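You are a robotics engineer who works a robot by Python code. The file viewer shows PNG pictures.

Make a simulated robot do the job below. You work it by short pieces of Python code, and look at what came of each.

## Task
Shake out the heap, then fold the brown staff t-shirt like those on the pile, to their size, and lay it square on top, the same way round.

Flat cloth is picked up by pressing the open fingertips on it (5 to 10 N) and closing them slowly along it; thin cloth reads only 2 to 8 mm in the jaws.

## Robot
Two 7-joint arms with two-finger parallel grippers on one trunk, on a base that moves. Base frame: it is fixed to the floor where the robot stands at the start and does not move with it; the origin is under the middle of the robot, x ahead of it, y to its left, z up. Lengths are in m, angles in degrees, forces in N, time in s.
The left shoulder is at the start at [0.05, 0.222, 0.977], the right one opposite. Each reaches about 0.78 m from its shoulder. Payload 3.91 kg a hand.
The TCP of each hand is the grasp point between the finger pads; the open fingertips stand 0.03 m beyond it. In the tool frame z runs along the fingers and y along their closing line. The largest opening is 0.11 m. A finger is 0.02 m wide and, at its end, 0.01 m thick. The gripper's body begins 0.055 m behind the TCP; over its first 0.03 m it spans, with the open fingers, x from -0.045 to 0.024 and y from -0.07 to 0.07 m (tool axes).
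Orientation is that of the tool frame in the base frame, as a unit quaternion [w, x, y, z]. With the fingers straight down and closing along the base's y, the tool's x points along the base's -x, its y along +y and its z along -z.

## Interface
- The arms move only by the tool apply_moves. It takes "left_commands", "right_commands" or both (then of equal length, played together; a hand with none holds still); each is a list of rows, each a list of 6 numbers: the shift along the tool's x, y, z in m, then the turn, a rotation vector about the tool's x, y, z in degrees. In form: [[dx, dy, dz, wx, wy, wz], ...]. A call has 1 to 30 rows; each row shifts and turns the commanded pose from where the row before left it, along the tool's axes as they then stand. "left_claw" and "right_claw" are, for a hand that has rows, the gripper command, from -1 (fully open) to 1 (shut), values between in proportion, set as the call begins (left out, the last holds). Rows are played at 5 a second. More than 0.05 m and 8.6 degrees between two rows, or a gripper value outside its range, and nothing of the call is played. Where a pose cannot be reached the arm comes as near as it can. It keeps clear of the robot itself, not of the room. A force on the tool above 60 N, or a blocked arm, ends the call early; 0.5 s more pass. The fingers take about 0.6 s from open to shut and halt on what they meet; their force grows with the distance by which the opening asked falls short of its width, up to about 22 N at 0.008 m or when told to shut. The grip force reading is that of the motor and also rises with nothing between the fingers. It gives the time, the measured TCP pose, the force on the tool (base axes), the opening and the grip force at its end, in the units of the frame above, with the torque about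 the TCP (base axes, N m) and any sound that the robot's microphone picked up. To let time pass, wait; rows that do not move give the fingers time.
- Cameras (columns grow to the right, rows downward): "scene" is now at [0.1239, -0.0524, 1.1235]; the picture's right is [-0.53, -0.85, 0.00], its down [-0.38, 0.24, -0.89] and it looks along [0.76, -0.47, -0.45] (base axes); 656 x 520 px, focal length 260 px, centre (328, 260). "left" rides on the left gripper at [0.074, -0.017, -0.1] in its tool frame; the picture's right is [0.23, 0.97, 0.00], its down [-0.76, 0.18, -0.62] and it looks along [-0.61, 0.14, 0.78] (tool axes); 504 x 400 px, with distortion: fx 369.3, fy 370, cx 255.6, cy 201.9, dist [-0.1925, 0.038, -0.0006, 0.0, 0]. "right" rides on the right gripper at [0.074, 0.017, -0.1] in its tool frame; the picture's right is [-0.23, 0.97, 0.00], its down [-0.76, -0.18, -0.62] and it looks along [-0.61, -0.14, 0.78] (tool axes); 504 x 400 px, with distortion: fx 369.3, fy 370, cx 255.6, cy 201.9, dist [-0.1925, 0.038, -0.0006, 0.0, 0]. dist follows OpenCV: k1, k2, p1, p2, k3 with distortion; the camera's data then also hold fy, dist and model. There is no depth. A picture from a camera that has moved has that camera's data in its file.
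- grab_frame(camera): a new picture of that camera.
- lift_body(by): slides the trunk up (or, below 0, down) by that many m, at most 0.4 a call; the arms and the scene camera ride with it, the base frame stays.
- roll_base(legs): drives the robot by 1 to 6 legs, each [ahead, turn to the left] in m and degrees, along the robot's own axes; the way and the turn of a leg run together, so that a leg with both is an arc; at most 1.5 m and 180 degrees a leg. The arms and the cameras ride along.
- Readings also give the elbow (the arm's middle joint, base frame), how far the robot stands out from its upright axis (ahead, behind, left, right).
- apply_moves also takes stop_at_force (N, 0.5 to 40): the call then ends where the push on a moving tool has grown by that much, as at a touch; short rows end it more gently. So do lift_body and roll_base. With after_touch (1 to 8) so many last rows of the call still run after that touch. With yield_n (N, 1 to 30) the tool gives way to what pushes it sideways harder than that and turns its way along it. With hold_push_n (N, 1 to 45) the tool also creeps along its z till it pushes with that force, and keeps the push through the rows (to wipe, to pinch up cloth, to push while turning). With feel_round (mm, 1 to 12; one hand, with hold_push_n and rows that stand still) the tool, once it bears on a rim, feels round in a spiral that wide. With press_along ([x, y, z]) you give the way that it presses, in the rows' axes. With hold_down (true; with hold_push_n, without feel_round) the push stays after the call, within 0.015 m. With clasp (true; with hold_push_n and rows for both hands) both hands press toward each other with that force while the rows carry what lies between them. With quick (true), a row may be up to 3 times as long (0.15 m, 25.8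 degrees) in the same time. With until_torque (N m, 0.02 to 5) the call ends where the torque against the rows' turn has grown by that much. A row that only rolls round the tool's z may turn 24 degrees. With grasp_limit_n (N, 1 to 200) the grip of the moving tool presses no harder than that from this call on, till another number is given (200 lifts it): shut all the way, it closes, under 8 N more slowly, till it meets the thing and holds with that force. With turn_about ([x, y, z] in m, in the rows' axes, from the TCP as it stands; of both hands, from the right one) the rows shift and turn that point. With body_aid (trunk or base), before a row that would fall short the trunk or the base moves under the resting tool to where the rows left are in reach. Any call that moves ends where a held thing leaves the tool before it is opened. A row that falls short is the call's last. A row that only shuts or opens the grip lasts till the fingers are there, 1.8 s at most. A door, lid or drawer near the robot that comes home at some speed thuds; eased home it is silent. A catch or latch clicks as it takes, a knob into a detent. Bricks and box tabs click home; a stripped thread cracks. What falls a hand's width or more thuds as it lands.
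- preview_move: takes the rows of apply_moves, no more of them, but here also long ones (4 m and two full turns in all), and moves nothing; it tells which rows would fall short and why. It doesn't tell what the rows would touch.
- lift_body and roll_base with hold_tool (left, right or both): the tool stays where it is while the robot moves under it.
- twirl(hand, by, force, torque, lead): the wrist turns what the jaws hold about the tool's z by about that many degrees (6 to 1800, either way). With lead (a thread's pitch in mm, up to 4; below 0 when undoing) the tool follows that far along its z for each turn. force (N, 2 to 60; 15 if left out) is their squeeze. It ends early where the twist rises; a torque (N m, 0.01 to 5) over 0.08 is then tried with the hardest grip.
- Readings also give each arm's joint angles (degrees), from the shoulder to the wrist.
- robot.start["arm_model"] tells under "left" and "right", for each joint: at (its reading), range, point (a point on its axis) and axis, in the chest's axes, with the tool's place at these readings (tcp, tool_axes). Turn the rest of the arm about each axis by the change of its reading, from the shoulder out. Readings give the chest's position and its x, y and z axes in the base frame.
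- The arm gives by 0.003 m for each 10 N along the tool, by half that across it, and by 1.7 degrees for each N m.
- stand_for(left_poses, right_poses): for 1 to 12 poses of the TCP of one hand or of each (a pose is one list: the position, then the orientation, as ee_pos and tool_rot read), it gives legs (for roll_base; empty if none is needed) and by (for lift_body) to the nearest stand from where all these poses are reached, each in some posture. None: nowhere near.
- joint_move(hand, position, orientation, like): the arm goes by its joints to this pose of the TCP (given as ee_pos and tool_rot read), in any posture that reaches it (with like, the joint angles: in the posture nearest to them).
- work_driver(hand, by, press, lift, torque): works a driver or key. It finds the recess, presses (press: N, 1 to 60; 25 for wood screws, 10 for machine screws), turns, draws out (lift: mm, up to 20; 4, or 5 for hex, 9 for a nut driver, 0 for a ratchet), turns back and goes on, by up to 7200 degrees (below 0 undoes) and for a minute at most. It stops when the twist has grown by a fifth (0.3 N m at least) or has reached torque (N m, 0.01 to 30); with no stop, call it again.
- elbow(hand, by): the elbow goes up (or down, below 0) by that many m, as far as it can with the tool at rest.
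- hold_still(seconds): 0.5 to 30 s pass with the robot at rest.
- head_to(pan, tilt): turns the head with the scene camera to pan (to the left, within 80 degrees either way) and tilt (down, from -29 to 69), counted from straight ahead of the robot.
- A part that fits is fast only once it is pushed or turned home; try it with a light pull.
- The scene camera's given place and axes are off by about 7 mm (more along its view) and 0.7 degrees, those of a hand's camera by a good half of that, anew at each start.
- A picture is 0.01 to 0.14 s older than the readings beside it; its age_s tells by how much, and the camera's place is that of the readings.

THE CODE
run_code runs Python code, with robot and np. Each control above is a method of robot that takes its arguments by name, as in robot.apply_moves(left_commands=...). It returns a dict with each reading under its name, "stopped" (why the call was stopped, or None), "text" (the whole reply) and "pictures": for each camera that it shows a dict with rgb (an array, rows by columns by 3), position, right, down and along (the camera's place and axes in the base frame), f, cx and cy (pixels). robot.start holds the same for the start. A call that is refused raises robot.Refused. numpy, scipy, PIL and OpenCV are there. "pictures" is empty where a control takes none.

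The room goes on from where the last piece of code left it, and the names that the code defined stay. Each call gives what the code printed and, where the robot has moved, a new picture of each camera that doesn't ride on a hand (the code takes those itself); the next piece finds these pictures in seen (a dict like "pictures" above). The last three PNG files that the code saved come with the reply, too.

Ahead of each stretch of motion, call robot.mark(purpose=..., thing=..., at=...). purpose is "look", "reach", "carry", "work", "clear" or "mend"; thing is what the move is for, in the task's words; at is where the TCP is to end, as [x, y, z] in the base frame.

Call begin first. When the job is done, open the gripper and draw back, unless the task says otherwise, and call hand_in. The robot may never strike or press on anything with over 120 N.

Request:
begin()

```text
The code runs in /workdir/runs/start0.
t: 0.0
left_ee_pos: [0.4758, 0.0802, 1.0923]
left_tool_rot: [0.0, 0.0, 1.0, 0.0]
left_force: [0.0, 0.0, 0.0]
left_torque: [0.0, 0.0, 0.0]
left_width: 0.11
left_grip_force: 0.1
left_joint angles: [141.4, 5.4, -126.9, 52.5, -33.9, 102.8, -144.0]
left_elbow: [0.245, 0.235, 1.202]
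right_ee_pos: [0.3377, -0.3207, 1.132]
right_tool_rot: [0.001, 0.0, 1.0, -0.002]
right_force: [0.0, 0.0, 0.0]
right_torque: [0.0, 0.0, 0.0]
right_width: 0.11
right_grip_force: 0.1
right_joint angles: [-3.1, 141.9, 28.4, 84.7, -36.9, 108.5, -160.6]
right_elbow: [0.081, -0.398, 1.216]
trunk travel left (down, up): [-0.219, 0.264]
robot x, y, heading: [0.0016, -0.0024, -0.1]
stands out: [0.52, 0.29, 0.31, 0.47]
chest position: [-0.0, -0.0, 0.9766]
chest axes: [[1.0, 0.0, 0.0], [0.0, 1.0, 0.0], [0.0, 0.0, 1.0]]
head pan, tilt: [-32.0, 26.6]
at 0 s; pictures: scene
```

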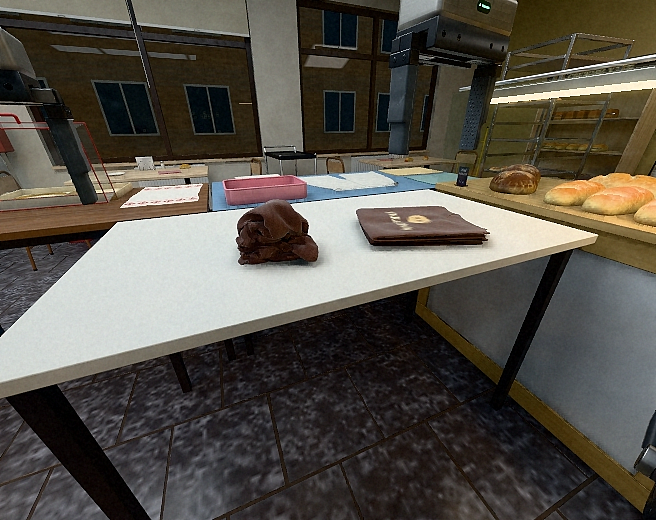

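```python
import json
s=robot.start
for k,v in s.items():
    if k not in('pictures','text'): print(k,v)
p=s['pictures']['scene']
print({k:v for k,v in p.items() if k!='rgb'})
from PIL import Image
im=Image.fromarray(p['rgb'])
im.crop((200,150,520,300)).resize((1280,600),Image.LANCZOS).save('a.png')
print([m for m in dir(robot) if not m.startswith('_')])
for c in ['left','right']:
    r=robot.grab_frame(camera=c)
    print(r['text'])
    q=r['pictures'][c]
    print({k:v for k,v in q.items() if k!='rgb'})
    Image.fromarray(q['rgb']).save(c+'.png')
```

```text
stopped None
t 0.0
left_ee_pos [0.4758, 0.0802, 1.0923]
left_tool_rot [0.0, 0.0, 1.0, 0.0]
left_force [0.0, 0.0, 0.0]
left_torque [0.0, 0.0, 0.0]
left_width 0.11
left_grip_force 0.1
left_joint angles [141.4, 5.4, -126.9, 52.5, -33.9, 102.8, -144.0]
left_elbow [0.245, 0.235, 1.202]
right_ee_pos [0.3377, -0.3207, 1.132]
right_tool_rot [0.001, 0.0, 1.0, -0.002]
right_force [0.0, 0.0, 0.0]
right_torque [0.0, 0.0, 0.0]
right_width 0.11
right_grip_force 0.1
right_joint angles [-3.1, 141.9, 28.4, 84.7, -36.9, 108.5, -160.6]
right_elbow [0.081, -0.398, 1.216]
trunk travel left (down, up) [-0.219, 0.264]
robot x, y, heading [0.0016, -0.0024, -0.1]
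stands out [0.52, 0.29, 0.31, 0.47]
chest position [-0.0, -0.0, 0.9766]
chest axes [[1.0, 0.0, 0.0], [0.0, 1.0, 0.0], [0.0, 0.0, 1.0]]
head pan, tilt [-32.0, 26.6]
arm_model {'left': {'at': [141.38, 5.44, -126.88, 52.51, -33.9, 102.84, -143.95], 'range': [[-66.0, 170.0], [-23.0, 147.0], [-147.0, 147.0], [2.0, 144.0], [-164.0, 164.0], [-115.0, 115.0], [-172.0, 172.0]], 'point': [[0.05, 0.1578, 0.0], [0.05, 0.2222, 0.0], [0.1055, 0.2307, 0.0694], [0.2452, 0.2345, 0.2252], [0.3214, 0.1928, 0.2619], [0.4757, 0.0804, 0.3057], [0.4757, 0.0803, 0.2507]], 'axis': [[0.0, -1.0, 0.0], [-0.7813, 0.0, 0.6241], [-0.6213, -0.0948, -0.7778], [0.5895, 0.5974, -0.5437], [-0.7877, 0.5741, -0.2233], [0.589, 0.8081, 0.0], [-0.0008, 0.0006, 1.0]], 'slides': [False, False, False, False, False, False, False], 'tcp': [0.4758, 0.0802, 0.1157], 'tool_axes': [[-1.0, 0.0007, -0.0008], [0.0007, 1.0, -0.0006], [0.0008, -0.0006, -1.0]]}, 'right': {'at': [-3.13, 141.95, 28.41, 84.66, -36.91, 108.47, -160.58], 'range': [[-66.0, 170.0], [-23.0, 147.0], [-147.0, 147.0], [2.0, 144.0], [-164.0, 164.0], [-115.0, 115.0], [-172.0, 172.0]], 'point': [[0.05, -0.1578, 0.0], [0.05, -0.2222, 0.0], [0.0538, -0.2773, 0.0702], [0.0807, -0.3982, 0.2389], [0.1623, -0.3821, 0.2833], [0.3374, -0.3202, 0.3454], [0.3375, -0.3204, 0.2904]], 'axis': [[0.0, -1.0, 0.0], [-0.9985, 0.0, 0.0545], [0.0429, -0.6164, 0.7863], [-0.4456, 0.6926, 0.5673], [0.8943, 0.3157, 0.317], [-0.3319, 0.9433, -0.0029], [0.0012, -0.0027, -1.0]], 'slides': [False, False, False, False, False, False, False], 'tcp': [0.3377, -0.3207, 0.1554], 'tool_axes': [[-1.0, 0.0006, -0.0012], [0.0006, 1.0, -0.0027], [0.0012, -0.0027, -1.0]]}}
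{'position': array([ 0.1239, -0.0524,  1.1235]), 'right': array([-0.53 , -0.848,  0.   ]), 'down': array([-0.3799,  0.2374, -0.8941]), 'along': array([ 0.7582, -0.4738, -0.448 ]), 'f': 259.9, 'cx': 328.0, 'cy': 260.0, 'age_s': 0.11}
['Refused', 'start']
taken
{'position': array([0.4024, 0.064 , 1.1924]), 'right': array([-2.276e-01,  9.737e-01,  1.000e-04]), 'down': array([0.7611, 0.1779, 0.6237]), 'along': array([ 0.6073,  0.1421, -0.7817]), 'f': 369.3, 'cx': 255.6, 'cy': 201.9, 'fy': 370.0, 'dist': array([-0.1925,  0.038 , -0.0006,  0.    ,  0.    ]), 'model': 'radial', 'age_s': 0.106}
taken
{'position': array([ 0.2648, -0.3029,  1.2323]), 'right': array([ 0.2266,  0.974 , -0.0016]), 'down': array([ 0.761 , -0.176 ,  0.6244]), 'along': array([ 0.6079, -0.1427, -0.7811]), 'f': 369.3, 'cx': 255.6, 'cy': 201.9, 'fy': 370.0, 'dist': array([-0.1925,  0.038 , -0.0006,  0.    ,  0.    ]), 'model': 'radial', 'age_s': 0.092}
at 0 s; pictures: a.png, left.png, right.png
```

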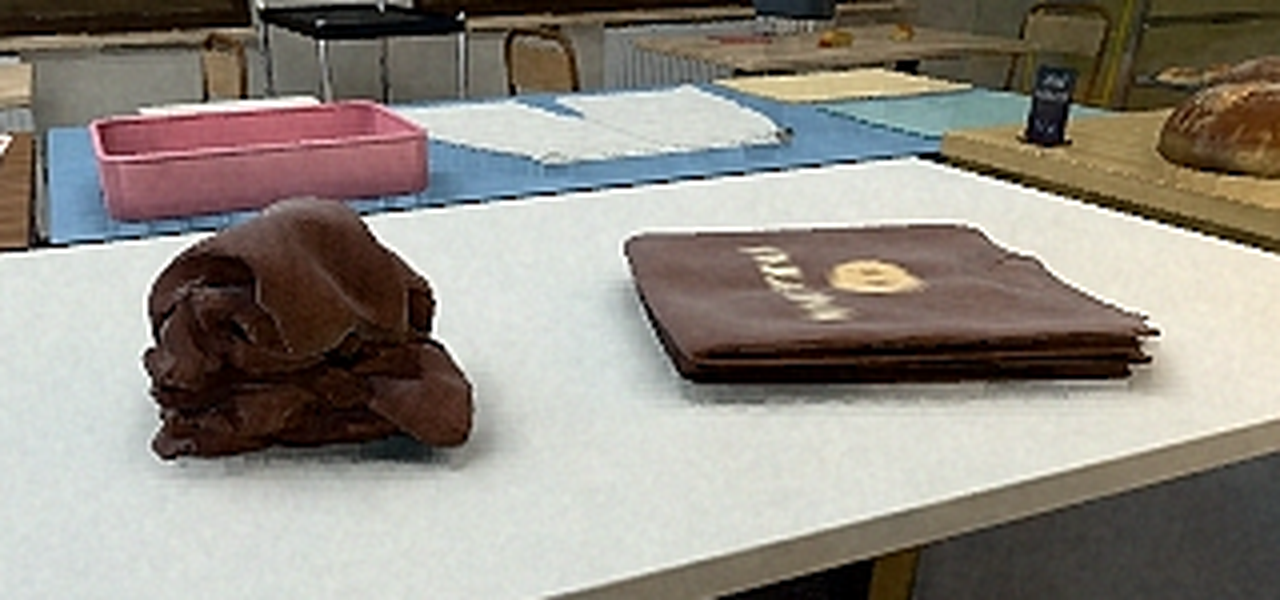

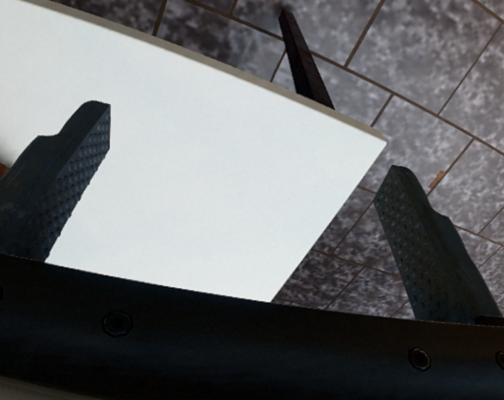

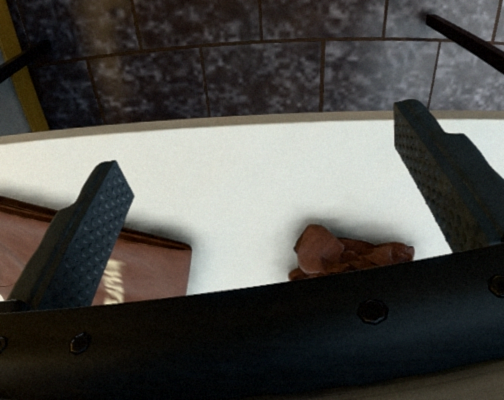

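```python
import cv2
from scipy.spatial.transform import Rotation as R
def ray(p,u,v):
    if 'dist' in p and p['dist'] is not None:
        K=np.array([[p['f'],0,p['cx']],[0,p.get('fy',p['f']),p['cy']],[0,0,1]])
        xy=cv2.undistortPointsIter(np.array([[[u,v]]],float),K,np.array(p['dist'],float),None,None,(cv2.TERM_CRITERIA_COUNT|cv2.TERM_CRITERIA_EPS,50,1e-9))[0,0]
    else: xy=((u-p['cx'])/p['f'],(v-p['cy'])/p['f'])
    d=np.array(p['along'])+xy[0]*np.array(p['right'])+xy[1]*np.array(p['down'])
    return np.array(p['position']),d/np.linalg.norm(d)
def onz(p,u,v,z):
    o,d=ray(p,u,v); return o+d*(z-o[2])/d[2]
def proj(p,X):
    X=np.atleast_2d(np.array(X,float))-p['position']
    z=X@p['along']; x=X@p['right']/z; y=X@p['down']/z
    if 'dist' in p:
        k=p['dist']; r2=x*x+y*y; s=1+k[0]*r2+k[1]*r2*r2
        x,y=x*s+2*k[2]*x*y+k[3]*(r2+2*x*x), y*s+k[2]*(r2+2*y*y)+2*k[3]*x*y
    return np.stack([p['cx']+p['f']*x,p['cy']+p.get('fy',p['f'])*y],-1)
def tri(*obs):
    A=np.zeros((3,3));b=np.zeros(3)
    rs=[ray(*o) for o in obs]
    for o,d in rs:
        M=np.eye(3)-np.outer(d,d);A+=M;b+=M@o
    X=np.linalg.solve(A,b)
    return X,[np.linalg.norm(np.cross(X-o,d)) for o,d in rs]
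np.set_printoptions(precision=4,suppress=True,linewidth=150)
S0=robot.start['pictures']['scene']
L0=robot.grab_frame(camera='left')['pictures']['left']
R0=robot.grab_frame(camera='right')['pictures']['right']
print(tri((S0,372,239),(R0,191,247)))
for z in (0.74,0.78,0.8,0.82,0.85):
    print(z,[onz(S0,*q,z)[:2] for q in [(0,385),(597,235),(430,190),(118,223)]],onz(L0,386,140,z)[:2],onz(R0,250,119,z)[:2],onz(R0,450,119,z)[:2])
```

```text
(array([ 0.5957, -0.4758,  0.874 ]), [np.float64(0.005107152452285369), np.float64(0.005107152452285366)])
0.74 [array([0.6674, 0.258 ]), array([ 0.3847, -1.5084]), array([ 1.3317, -1.6638]), array([1.6073, 0.16  ])] [0.6025 0.301 ] [ 0.4956 -0.3658] [ 0.5571 -0.0658]
0.78 [array([0.6107, 0.2256]), array([ 0.3575, -1.3565]), array([ 1.2057, -1.4957]), array([1.4526, 0.1378])] [0.5848 0.2801] [ 0.4768 -0.3607] [ 0.5333 -0.085 ]
0.8 [array([0.5824, 0.2094]), array([ 0.3439, -1.2806]), array([ 1.1427, -1.4117]), array([1.3752, 0.1267])] [0.5759 0.2696] [ 0.4674 -0.3581] [ 0.5215 -0.0947]
0.82 [array([0.554 , 0.1932]), array([ 0.3303, -1.2046]), array([ 1.0797, -1.3276]), array([1.2978, 0.1157])] [0.5671 0.2591] [ 0.4581 -0.3556] [ 0.5096 -0.1043]
0.85 [array([0.5115, 0.1689]), array([ 0.3099, -1.0908]), array([ 0.9853, -1.2016]), array([1.1818, 0.099 ])] [0.5538 0.2434] [ 0.444  -0.3517] [ 0.4918 -0.1187]
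at 0 s; pictures: none, as the robot has not moved
```

```python
def up(p,box,s,name):
    Image.fromarray(p['rgb']).crop(box).resize((int((box[2]-box[0])*s),int((box[3]-box[1])*s)),Image.BICUBIC).save(name)
def edge_cols(p,cols,v0,v1,rising=True):
    g=cv2.GaussianBlur(p['rgb'].astype(float).mean(2),(0,0),0.7)
    out=[]
    for u in cols:
        a,b=int(v0(u)),int(v1(u))
        d=np.diff(g[a:b,u]); d=d if rising else -d
        i=np.argmax(d[1:-1])+1
        o=0.5*(d[i-1]-d[i+1])/(d[i-1]-2*d[i]+d[i+1])
        out.append((u,a+i+.5+o))
    return np.array(out)
up(S0,(0,180,328,420),4,'a.png')
up(S0,(328,160,656,300),4,'b.png')
up(R0,(0,90,504,320),2.5,'c.png')
```

```text
at 0 s; pictures: a.png, b.png, c.png
```

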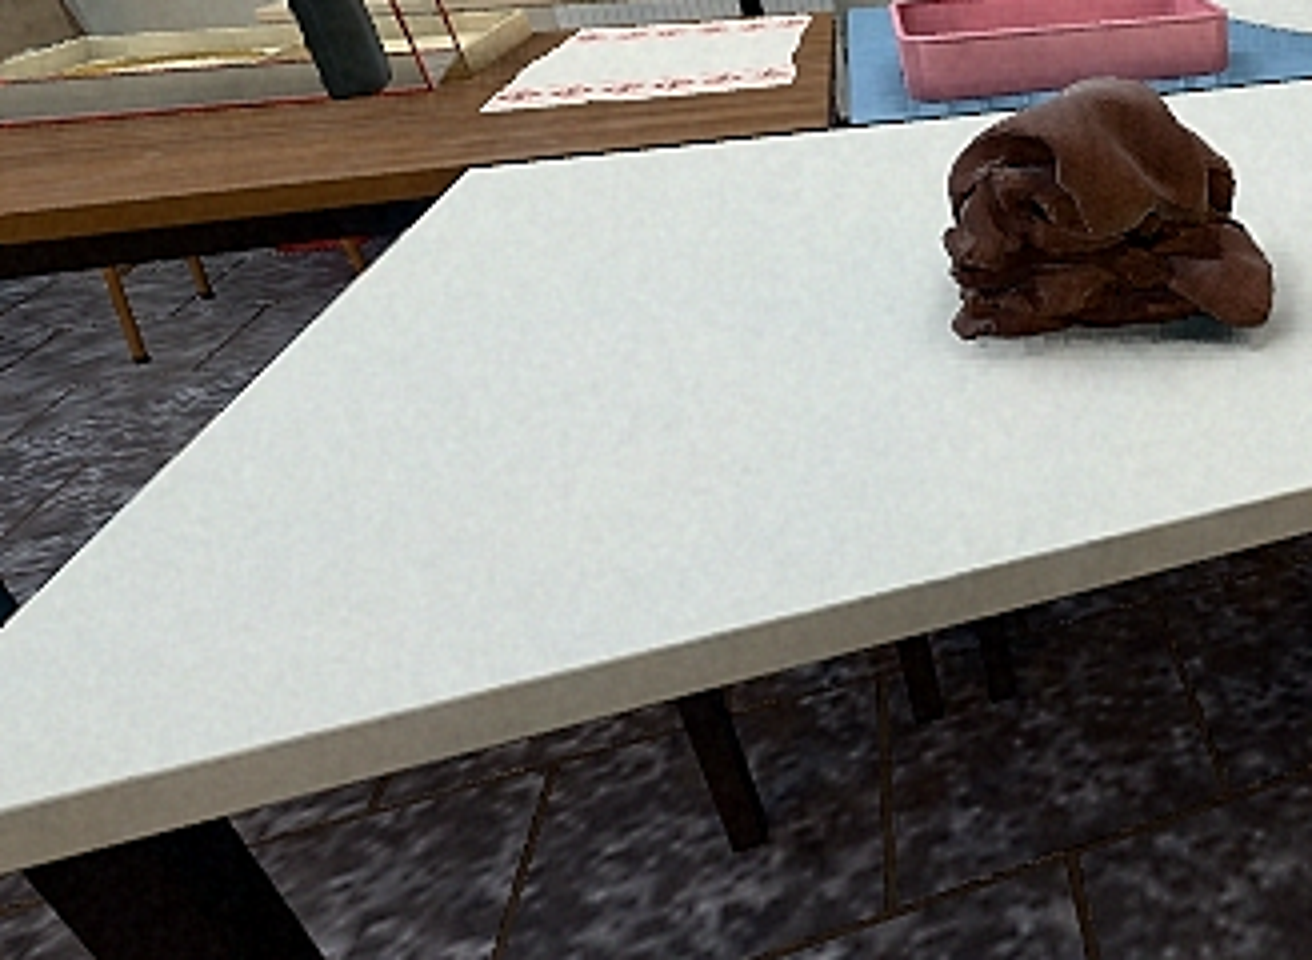

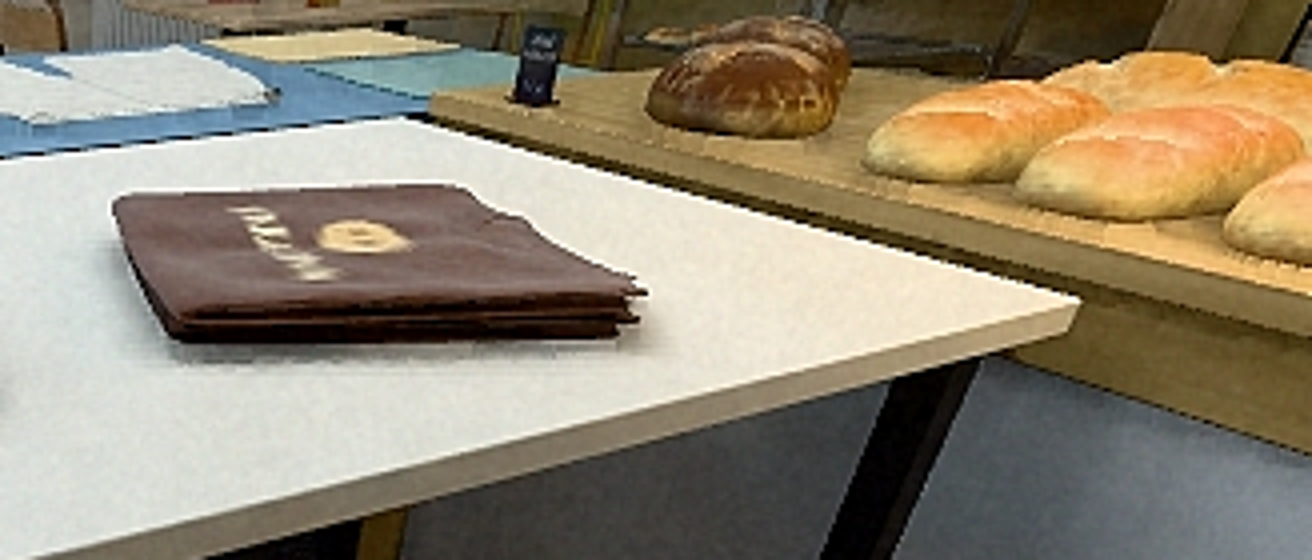

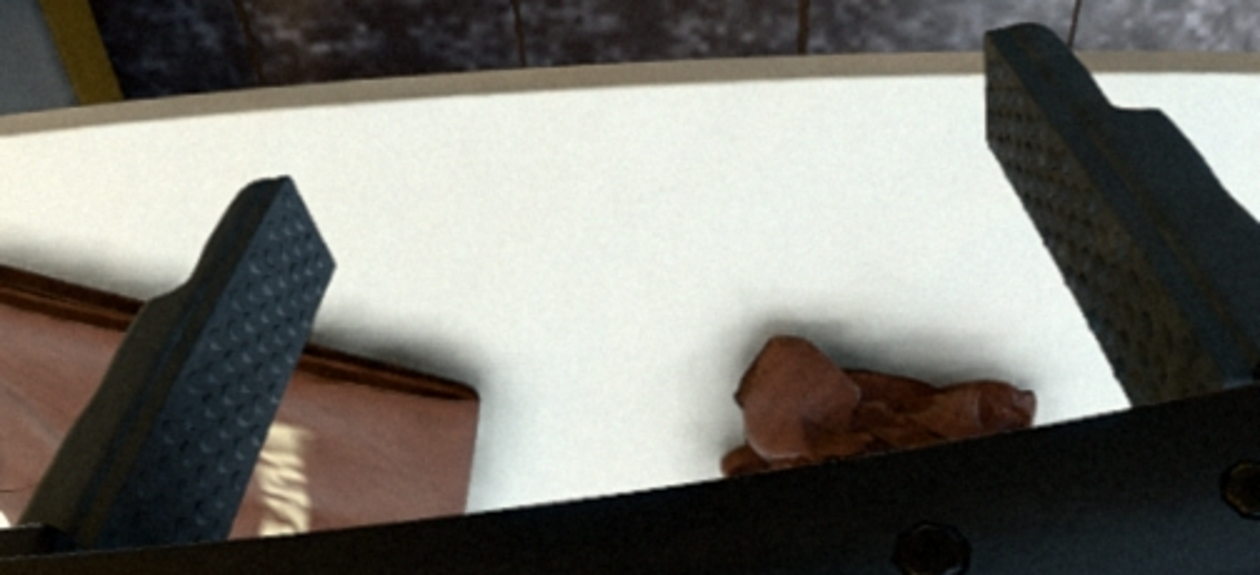

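```python
eS=edge_cols(S0,range(10,590,20),lambda u:381-u*0.245-5,lambda u:381-u*0.245+5,rising=False)
eR=edge_cols(R0,list(range(10,380,20))+[470,490],lambda u:np.interp(u,[0,200,400,500],[143,126,119,119])-4,lambda u:np.interp(u,[0,200,400,500],[143,126,119,119])+5)
eL=edge_cols(L0,range(110,380,20),lambda u:np.interp(u,[100,250,386],[24,82,142])-9,lambda u:np.interp(u,[100,250,386],[24,82,142])+9)
print(eL)
for z in (0.80,0.81,0.82,0.83,0.84,0.85,0.86):
    o=[]
    for p,e in((S0,eS),(R0,eR),(L0,eL)):
        X=np.array([onz(p,u,v,z) for u,v in e]); c=np.polyfit(X[:,1],X[:,0],1)
        o.append((round(np.degrees(np.arctan(c[0])),2),round(c[1],4),round(np.std(np.polyval(c,X[:,1])-X[:,0]),4)))
    print(z,o)
z=.84
print([onz(S0,*q,z)[:2] for q in [(598,235),(429,189),(117.5,222)]],onz(L0,386,143,z))
print([onz(S0,*q,z+.035)[:2] for q in [(356,209),(443,206),(488,232),(371,238)]])
print([onz(S0,*q,z)[:2] for q in [(240,264),(317,261)]])
```

```text
[[110.      29.6978]
 [130.      36.3268]
 [150.      43.5937]
 [170.      51.0426]
 [190.      58.7205]
 [210.      66.416 ]
 [230.      74.2861]
 [250.      82.4158]
 [270.      90.6439]
 [290.      99.0691]
 [310.     107.6056]
 [330.     116.3823]
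 [350.     125.2448]
 [370.     134.2866]]
0.8 [(np.float64(9.34), np.float64(0.5546), np.float64(0.0003)), (np.float64(9.94), np.float64(0.5377), np.float64(0.0002)), (np.float64(10.26), np.float64(0.529), np.float64(0.0001))]
0.81 [(np.float64(9.34), np.float64(0.5415), np.float64(0.0003)), (np.float64(9.94), np.float64(0.5326), np.float64(0.0002)), (np.float64(10.26), np.float64(0.5255), np.float64(0.0001))]
0.82 [(np.float64(9.34), np.float64(0.5285), np.float64(0.0002)), (np.float64(9.94), np.float64(0.5275), np.float64(0.0002)), (np.float64(10.26), np.float64(0.522), np.float64(0.0001))]
0.83 [(np.float64(9.34), np.float64(0.5154), np.float64(0.0002)), (np.float64(9.94), np.float64(0.5224), np.float64(0.0002)), (np.float64(10.26), np.float64(0.5185), np.float64(0.0001))]
0.84 [(np.float64(9.34), np.float64(0.5024), np.float64(0.0002)), (np.float64(9.94), np.float64(0.5173), np.float64(0.0002)), (np.float64(10.26), np.float64(0.515), np.float64(0.0001))]
0.85 [(np.float64(9.34), np.float64(0.4893), np.float64(0.0002)), (np.float64(9.94), np.float64(0.5123), np.float64(0.0001)), (np.float64(10.26), np.float64(0.5114), np.float64(0.0001))]
0.86 [(np.float64(9.34), np.float64(0.4763), np.float64(0.0002)), (np.float64(9.94), np.float64(0.5072), np.float64(0.0001)), (np.float64(10.26), np.float64(0.5079), np.float64(0.0001))]
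[array([ 0.3151, -1.1313]), array([ 1.0367, -1.2604]), array([1.2346, 0.1069])] [0.5618 0.2503 0.84  ]
[array([ 0.8311, -0.6102]), array([ 0.695 , -0.9037]), array([ 0.458 , -0.7742]), array([ 0.5929, -0.4757])]
[array([ 0.696 , -0.1648]), array([ 0.6132, -0.3268])]
at 0 s; pictures: none, as the robot has not moved
```

```python
def show(r):
    print(r['text'])
robot.mark(purpose='reach',thing='the heap (brown staff t-shirt)',at=[0.72,-0.26,0.93])
r=robot.lift_body(by=0.26)
r=robot.roll_base(legs=[[0,-16],[0.2,6]])
r=robot.head_to(pan=-12,tilt=42)
show(r)
```

```text
t: 8.0
left_ee_pos: [0.676, -0.0466, 1.3525]
left_tool_rot: [0.0, 0.086, 0.996, 0.0]
left_force: [1.0, 0.0, -0.1]
left_torque: [-0.28, 0.2, -0.06]
left_width: 0.11
left_grip_force: 0.0
left_joint angles: [141.3, 5.4, -126.7, 52.3, -34.0, 103.0, -144.0]
left_elbow: [0.475, 0.145, 1.461]
right_ee_pos: [0.4709, -0.4183, 1.392]
right_tool_rot: [0.001, 0.086, 0.996, -0.002]
right_force: [-0.2, 0.3, -0.6]
right_torque: [-0.06, 0.04, -0.04]
right_width: 0.11
right_grip_force: 0.2
right_joint angles: [-3.1, 141.9, 28.4, 84.6, -36.9, 108.6, -160.7]
right_elbow: [0.205, -0.45, 1.475]
trunk travel left (down, up): [-0.478, 0.004]
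robot x, y, heading: [0.1967, -0.0428, -9.8]
stands out: [0.52, 0.29, 0.31, 0.47]
chest position: [0.1935, -0.0441, 1.2361]
chest axes: [[0.9852, -0.1712, 0.0], [0.1712, 0.9852, 0.0], [0.0, 0.0, 1.0]]
head pan, tilt: [-12.0, 42.1]
at 8 s; pictures: scene
```

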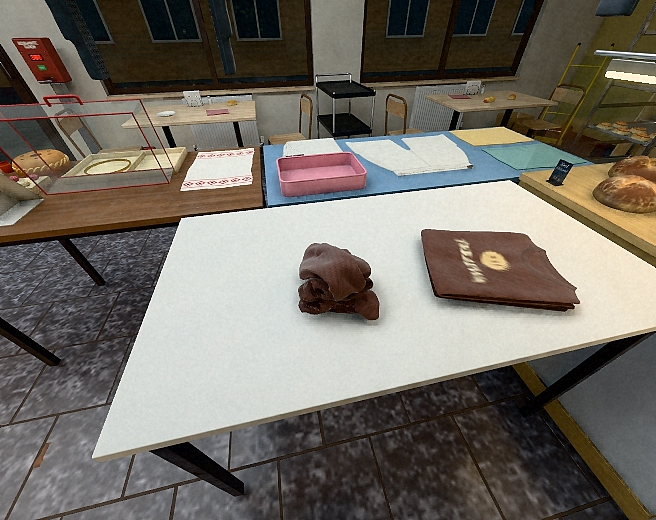

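```python
S1=seen['scene']
TH=np.radians(-10.0); A=np.array([np.cos(TH),np.sin(TH),0]); B=np.array([-np.sin(TH),np.cos(TH),0]); Z=np.array([0,0,1.])
O=np.array([0.566,0.255,0]); ZT=0.825
def W(a,b,z): return O+a*A+b*B+z*Z
def T(X): X=np.array(X,float)-O; return np.array([X@A,X@B,X[2]])
from PIL import ImageDraw
def top(p,z,name=None,a=(-0.1,0.85),b=(0.1,-1.3),s=1000,grid=0.1,pts=()):
    aa=np.arange(a[1],a[0],-1/s); bb=np.arange(b[0],b[1],-1/s)
    Bg,Ag=np.meshgrid(bb,aa)
    X=O+Ag[...,None]*A+Bg[...,None]*B+z*Z
    uv=proj(p,X.reshape(-1,3)).reshape(*Ag.shape,2).astype(np.float32)
    Xc=X-p['position']; dep=Xc@p['along']; bad=(dep<=0.01)
    if 'dist' in p: bad|=((Xc@p['right'])**2+(Xc@p['down'])**2>1.3*dep**2)
    img=cv2.remap(p['rgb'],uv[...,0],uv[...,1],cv2.INTER_CUBIC); img[bad]=0
    if name:
        im=Image.fromarray(img); d=ImageDraw.Draw(im,'RGBA')
        if grid:
            for g in np.arange(np.ceil(a[0]/grid)*grid,a[1],grid):
                y=(a[1]-g)*s; d.line([(0,y),(im.width,y)],fill=(0,160,255,90)); d.text((2,y),'%.2f'%g,fill=(255,0,0,255))
            for g in np.arange(np.ceil(b[1]/grid)*grid,b[0],grid):
                x=(b[0]-g)*s; d.line([(x,0),(x,im.height)],fill=(0,160,255,90)); d.text((x+2,2),'%.2f'%g,fill=(255,0,0,255))
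        for q in pts:
            x=(b[0]-q[1])*s;y=(a[1]-q[0])*s; d.ellipse([x-4,y-4,x+4,y+4],outline=(0,255,0,255),width=2)
        im.save(name)
    return img
def gam(rgb,g=0.6): return (255*(rgb/255.)**g).astype(np.uint8)
def zoom(p,box,s,name,g=0.6,tick=20):
    im=Image.fromarray(gam(p['rgb'],g)).crop(box).resize((int((box[2]-box[0])*s),int((box[3]-box[1])*s)),Image.BICUBIC)
    d=ImageDraw.Draw(im)
    for u in range((box[0]//tick+1)*tick,box[2],tick):
        x=(u+.5-box[0])*s; d.line([(x,0),(x,8)],fill=(255,0,0)); d.text((x+2,8),str(u),fill=(255,0,0))
    for v in range((box[1]//tick+1)*tick,box[3],tick):
        y=(v+.5-box[1])*s; d.line([(0,y),(8,y)],fill=(255,0,0)); d.text((10,y-4),str(v),fill=(255,0,0))
    im.save(name)
top(S1,ZT,'a.png')
zoom(S1,(280,225,400,335),8,'b.png')
zoom(S1,(405,215,595,325),6,'c.png')
print(S1['position'],T(S1['position']))
for o in [((S0,598,235),),]: pass
print(T(tri((S0,429,189),(S1,510,180))[0]),T(tri((S0,117.5,222),(S1,181.5,217.5))[0]),T(tri((L0,386,143),(S1,92,457))[0]))
```

```text
[ 0.316  -0.0843  1.3574] [-0.1873 -0.3776  1.3574]
[ 0.736  -1.4173  0.8371] [ 0.7278 -0.0153  0.8284] [0.052  0.0962 0.6663]
at 8 s; pictures: a.png, b.png, c.png
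```

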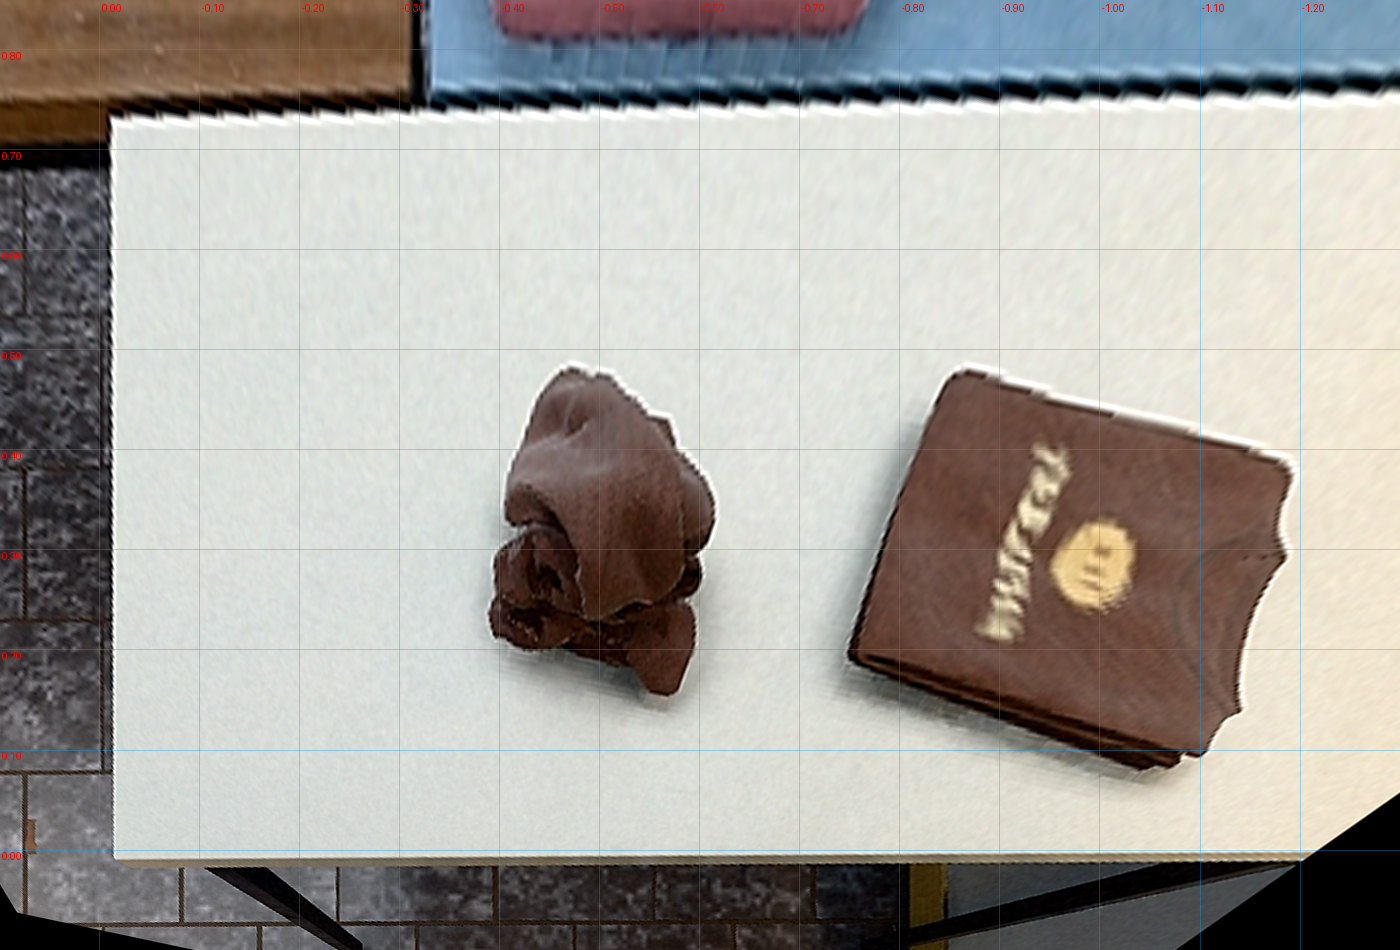

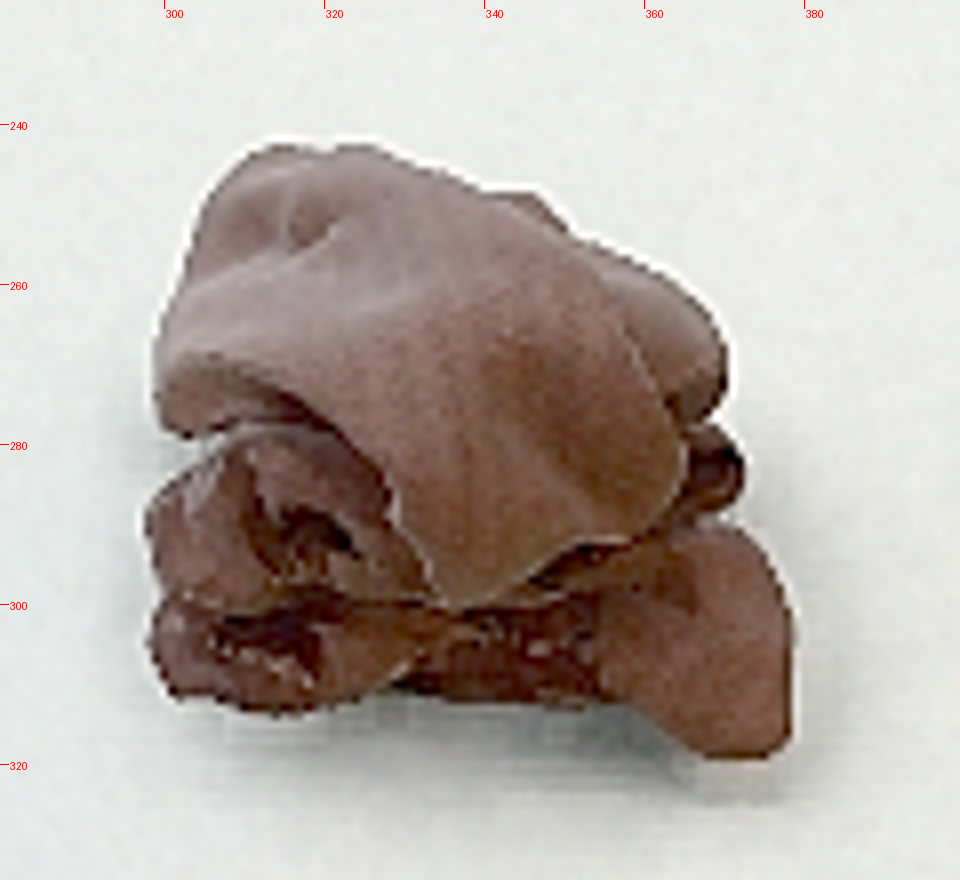

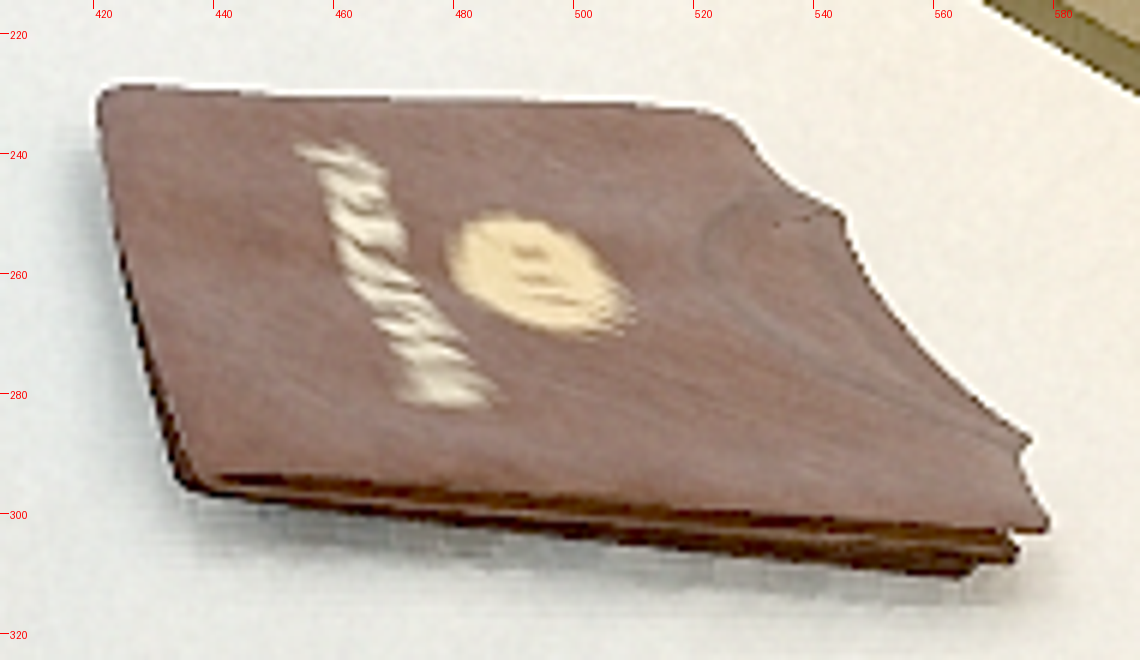

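```python
def grab(c): return robot.grab_frame(camera=c)['pictures'][c]
L1=grab('left');R1=grab('right')
Image.fromarray(gam(L1['rgb'],.8)[::-1,::-1]).resize((1008,800),Image.BICUBIC).save('a.png')
Image.fromarray(gam(R1['rgb'],.8)[::-1,::-1]).resize((1008,800),Image.BICUBIC).save('b.png')
zoom(S0,(225,190,330,275),9,'c.png')
for nm,(p0,p1) in dict(nl=((371,238),(435,293)),fl=((356.5,209),(421.5,229.5)),fr=((443,206),(526,234)),nr=((489,232),(579,302)),col1=((459,214),(545,250)),col2=((487,229),(576,287)),logo=((419,218.5),(493.5,260))).items():
    X,e=tri((S0,*p0),(S1,*p1)); print(nm,T(X),e)
```

```text
nl [ 0.1706 -0.7243  0.8668] [np.float64(0.0012635565528530152), np.float64(0.0012635565528530336)]
fl [ 0.4192 -0.8117  0.8722] [np.float64(0.000496303099309731), np.float64(0.0004963030993096866)]
fr [ 0.3256 -1.1153  0.8758] [np.float64(0.0005029815959190317), np.float64(0.0005029815959191695)]
nr [ 0.0693 -1.0322  0.8762] [np.float64(0.00028814482585183066), np.float64(0.00028814482585203574)]
col1 [ 0.2586 -1.1272  0.8635] [np.float64(0.0006206315632023195), np.float64(0.0006206315632023164)]
col2 [ 0.12   -1.0922  0.8595] [np.float64(0.00021884201963912658), np.float64(0.00021884201963935385)]
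logo [ 0.2414 -0.9383  0.8742] [np.float64(0.0010470546696795386), np.float64(0.0010470546696794729)]
at 8 s; pictures: a.png, b.png, c.png
```

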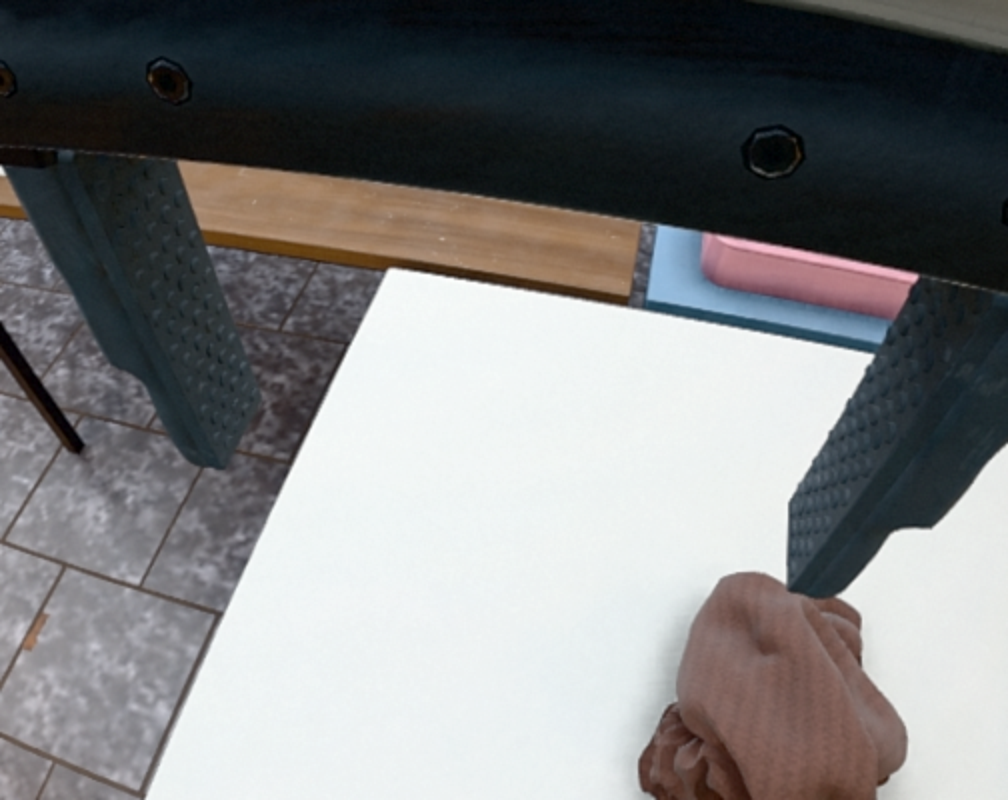

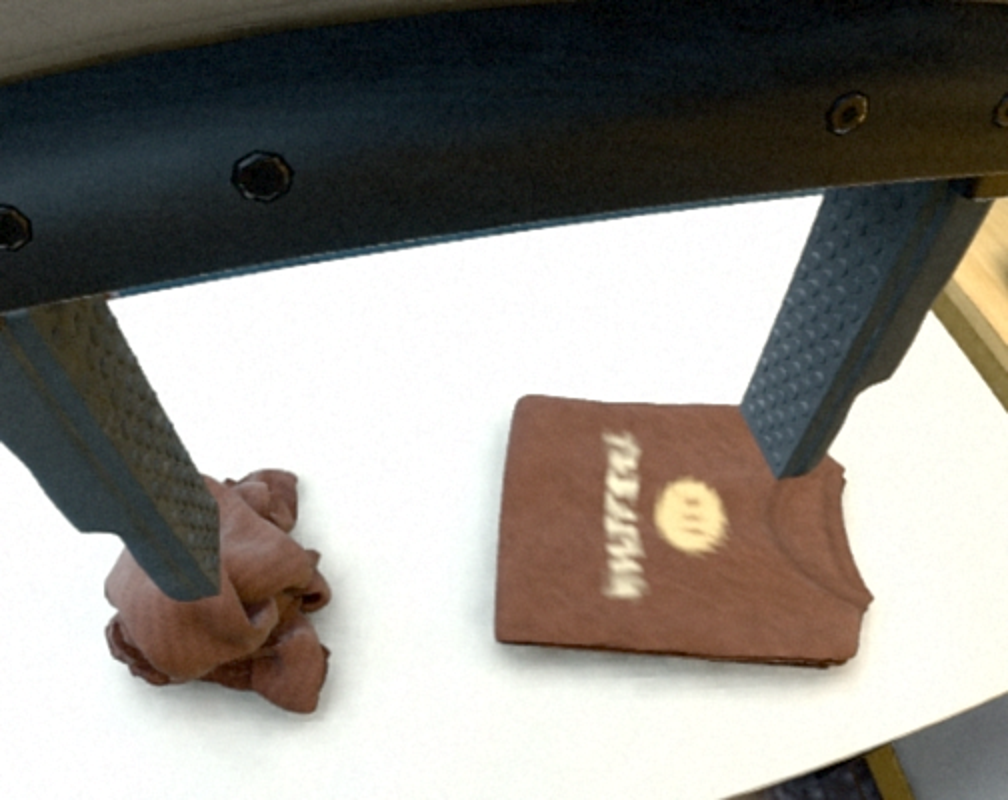

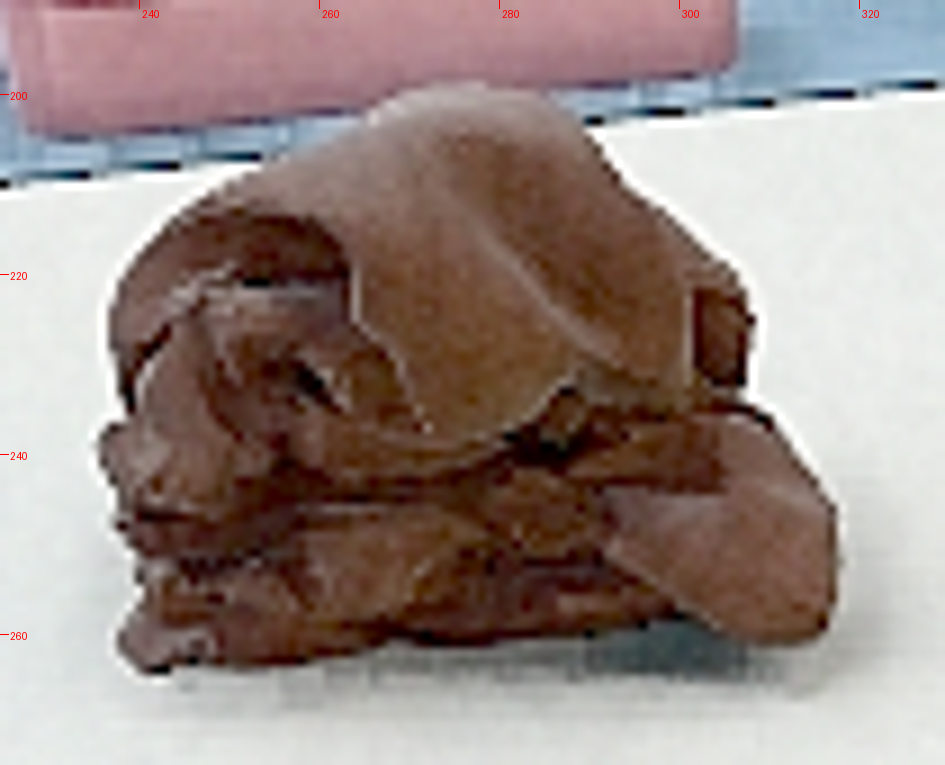

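```python
from scipy.spatial.transform import Slerp
from scipy.interpolate import CubicSpline, PchipInterpolator
ST=dict(r)
def upd(r):
    for k,v in r.items():
        if k not in('pictures',): ST[k]=v
    return r
def q2R(q): return R.from_quat([q[1],q[2],q[3],q[0]])
def R2q(Rr): q=Rr.as_quat(); return [float(q[3]),float(q[0]),float(q[1]),float(q[2])]
def pose(h): return np.array(ST[h+'_ee_pos'],float),q2R(ST[h+'_tool_rot'])
def tv(v): return v[0]*A+v[1]*B+v[2]*Z      # table vector -> base
def ori(z,y):
    "z: finger direction, y: closing direction (table axes)"
    z=tv(np.array(z,float)); z/=np.linalg.norm(z); y=tv(np.array(y,float)); y=y-z*(y@z); y/=np.linalg.norm(y)
    return R.from_matrix(np.stack([np.cross(y,z),y,z],1))
def yt(yaw=0,tilt=0,roll=0):
    "fingers down, tilted forward by tilt, whole turned by yaw (left +) about vertical; roll about the fingers first"
    return R.from_rotvec(Z*np.radians(yaw))*R.from_rotvec(-B*np.radians(tilt))*ori((0,0,-1),(0,1,0))*R.from_rotvec([0,0,np.radians(roll)])
def curve(p0,R0_,wps,m=400):
    P=np.array([p0]+[w[0] for w in wps]); Rs=R.concatenate([R0_]+[w[1] for w in wps])
    d=np.array([max(np.linalg.norm(P[i+1]-P[i])/0.05,np.degrees((Rs[i].inv()*Rs[i+1]).magnitude())/8.6,1e-3) for i in range(len(wps))])
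    return P,Rs,d
def plan(left=None,right=None,speed=0.8,n=None,ease=True,smooth=True,start=None):
    "left/right: lists of (pos base, Rot); same number of waypoints are passed together"
    cur={}
    for h,w in(('left',left),('right',right)):
        if w: cur[h]=curve(*((start or {}).get(h) or pose(h)),w)
    lens={len(c[2]) for c in cur.values()}
    if len(lens)==1:
        d=np.max([c[2] for c in cur.values()],0); ks={h:np.r_[0,np.cumsum(d)]/d.sum() for h in cur}; tot=d.sum()
    else:
        ks={h:np.r_[0,np.cumsum(c[2])]/c[2].sum() for h,c in cur.items()}; tot=max(c[2].sum() for c in cur.values())
    N=n or max(2,int(np.ceil(tot/speed))+(2 if ease else 0))
    while True:
        w=np.ones(N)
        if ease and N>=4: w[0]=w[-1]=0.35; w[1]=w[-2]=0.75
        s=np.clip(np.r_[0,np.cumsum(w)]/w.sum(),0,1)
        out={};ok=True
        for h,(P,Rs,d_) in cur.items():
            pp=PchipInterpolator(ks[h],P)(s) if smooth and len(P)>2 else np.stack([np.interp(s,ks[h],P[:,i]) for i in range(3)],1)
            rr=Slerp(ks[h],Rs)(np.clip(s,0,ks[h][-1]))
            rows=[list(map(float,np.r_[rr[i].inv().apply(pp[i+1]-pp[i]),(rr[i].inv()*rr[i+1]).as_rotvec(degrees=True)])) for i in range(N)]
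            a_=np.array(rows)
            if n is None and (np.linalg.norm(a_[:,:3],axis=1).max()>0.0495 or np.linalg.norm(a_[:,3:],axis=1).max()>8.5): ok=False
            out[h+'_commands']=rows
        if ok: return out
        N+=1
def prev(pl):
    N=len(next(iter(pl.values())))
    if N>30:
        k=int(np.ceil(N/30)); pl2={}
        for h,rows in pl.items():
            o=[]
            for i in range(0,N,k):
                p=np.zeros(3);Q=R.identity()
                for rw in rows[i:i+k]:
                    p=p+Q.apply(rw[:3]);Q=Q*R.from_rotvec(rw[3:],degrees=True)
                o.append(list(map(float,np.r_[p,Q.as_rotvec(degrees=True)])))
            pl2[h]=o
        pl=pl2
    print(N,'rows:',robot.preview_move(**pl)['text'])
def stat(hs=('left','right')):
    for h in hs:
        p,Q=pose(h); M=Q.as_matrix()
        print(h,'T',T(p),'z',np.array([M[:,2]@A,M[:,2]@B,M[2,2]]).round(2),'y',np.array([M[:,1]@A,M[:,1]@B,M[2,1]]).round(2),'F',ST[h+'_force'],'w',ST[h+'_width'],'g',ST[h+'_grip_force'],'q',ST[h+'_joint angles'],'elb',T(ST[h+'_elbow']).round(2))
    print('t',ST['t'],'stopped',ST['stopped'],'chest',T(ST['chest position']),'hd',ST['robot x, y, heading'][2])
def run(pl,**kw):
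    N=len(next(iter(pl.values()))); k=int(np.ceil(N/30)); c=int(np.ceil(N/k))
    for i in range(0,N,c):
        r=upd(robot.apply_moves(**{h:v[i:i+c] for h,v in pl.items()},**kw))
        ex=[l for l in r['text'].split('\n') if not any(l.startswith(x) for x in('left_','right_','t:','trunk travel','robot x','stands out','chest ','head pan'))]
        if ex: print(ex)
        if r['stopped']: break
    return r
AM=robot.start['arm_model']
def fk(h,q,full=False):
    m=AM[h]; Rr=np.eye(3); t=np.zeros(3); pts=[]
    for i in range(7):
        pts.append(Rr@np.array(m['point'][i])+t)
        ax=np.array(m['axis'][i]); ax=ax/np.linalg.norm(ax); Ri=R.from_rotvec(ax*np.radians(q[i]-m['at'][i])).as_matrix(); p=np.array(m['point'][i])
        t=t+Rr@(p-Ri@p); Rr=Rr@Ri
    P=Rr@np.array(m['tcp'])+t; M=Rr@np.array(m['tool_axes']).T
    return (P,M,pts) if full else (P,M)
for nm,obs in dict(tip=[(S0,272,238),(S1,336,300),(R1,413,60)],c2=[(S0,288,229),(S1,352,292)],c3=[(S0,301,232),(S1,364,284)],c4=[(S0,263.5,224),(S1,328,287)],lob=[(S0,312,260),(S1,374,318),(R1,350,44)]).items():
    X,e=tri(*obs); print(nm,T(X),np.round(e,4))
zoom(R1,(320,30,470,180),6,'a.png')
zoom(L1,(30,0,200,130),6,'b.png')
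stat()
```

```text
tip [ 0.1658 -0.463   0.913 ] [0.0057 0.0067 0.0112]
c2 [ 0.1708 -0.5059  0.922 ] [0.001 0.001]
c3 [ 0.2115 -0.5483  0.895 ] [0.0018 0.0018]
c4 [ 0.1833 -0.4545  0.9365] [0.0011 0.0011]
lob [ 0.1423 -0.5492  0.8524] [0.0041 0.0068 0.0085]
left T [ 0.1607 -0.2779  1.3525] z [ 0.  0. -1.] y [-0.  1.  0.] F [1.0, 0.0, -0.1] w 0.11 g 0.0 q [141.3, 5.4, -126.7, 52.3, -34.0, 103.0, -144.0] elb [-0.07 -0.12  1.46]
right T [ 0.0233 -0.6796  1.392 ] z [ 0. -0. -1.] y [-0.  1. -0.] F [-0.2, 0.3, -0.6] w 0.11 g 0.2 q [-3.1, 141.9, 28.4, 84.6, -36.9, 108.6, -160.7] elb [-0.23 -0.76  1.48]
t 8.0 stopped None chest [-0.3149 -0.3592  1.2361] hd -9.8
at 8 s; pictures: a.png, b.png
```

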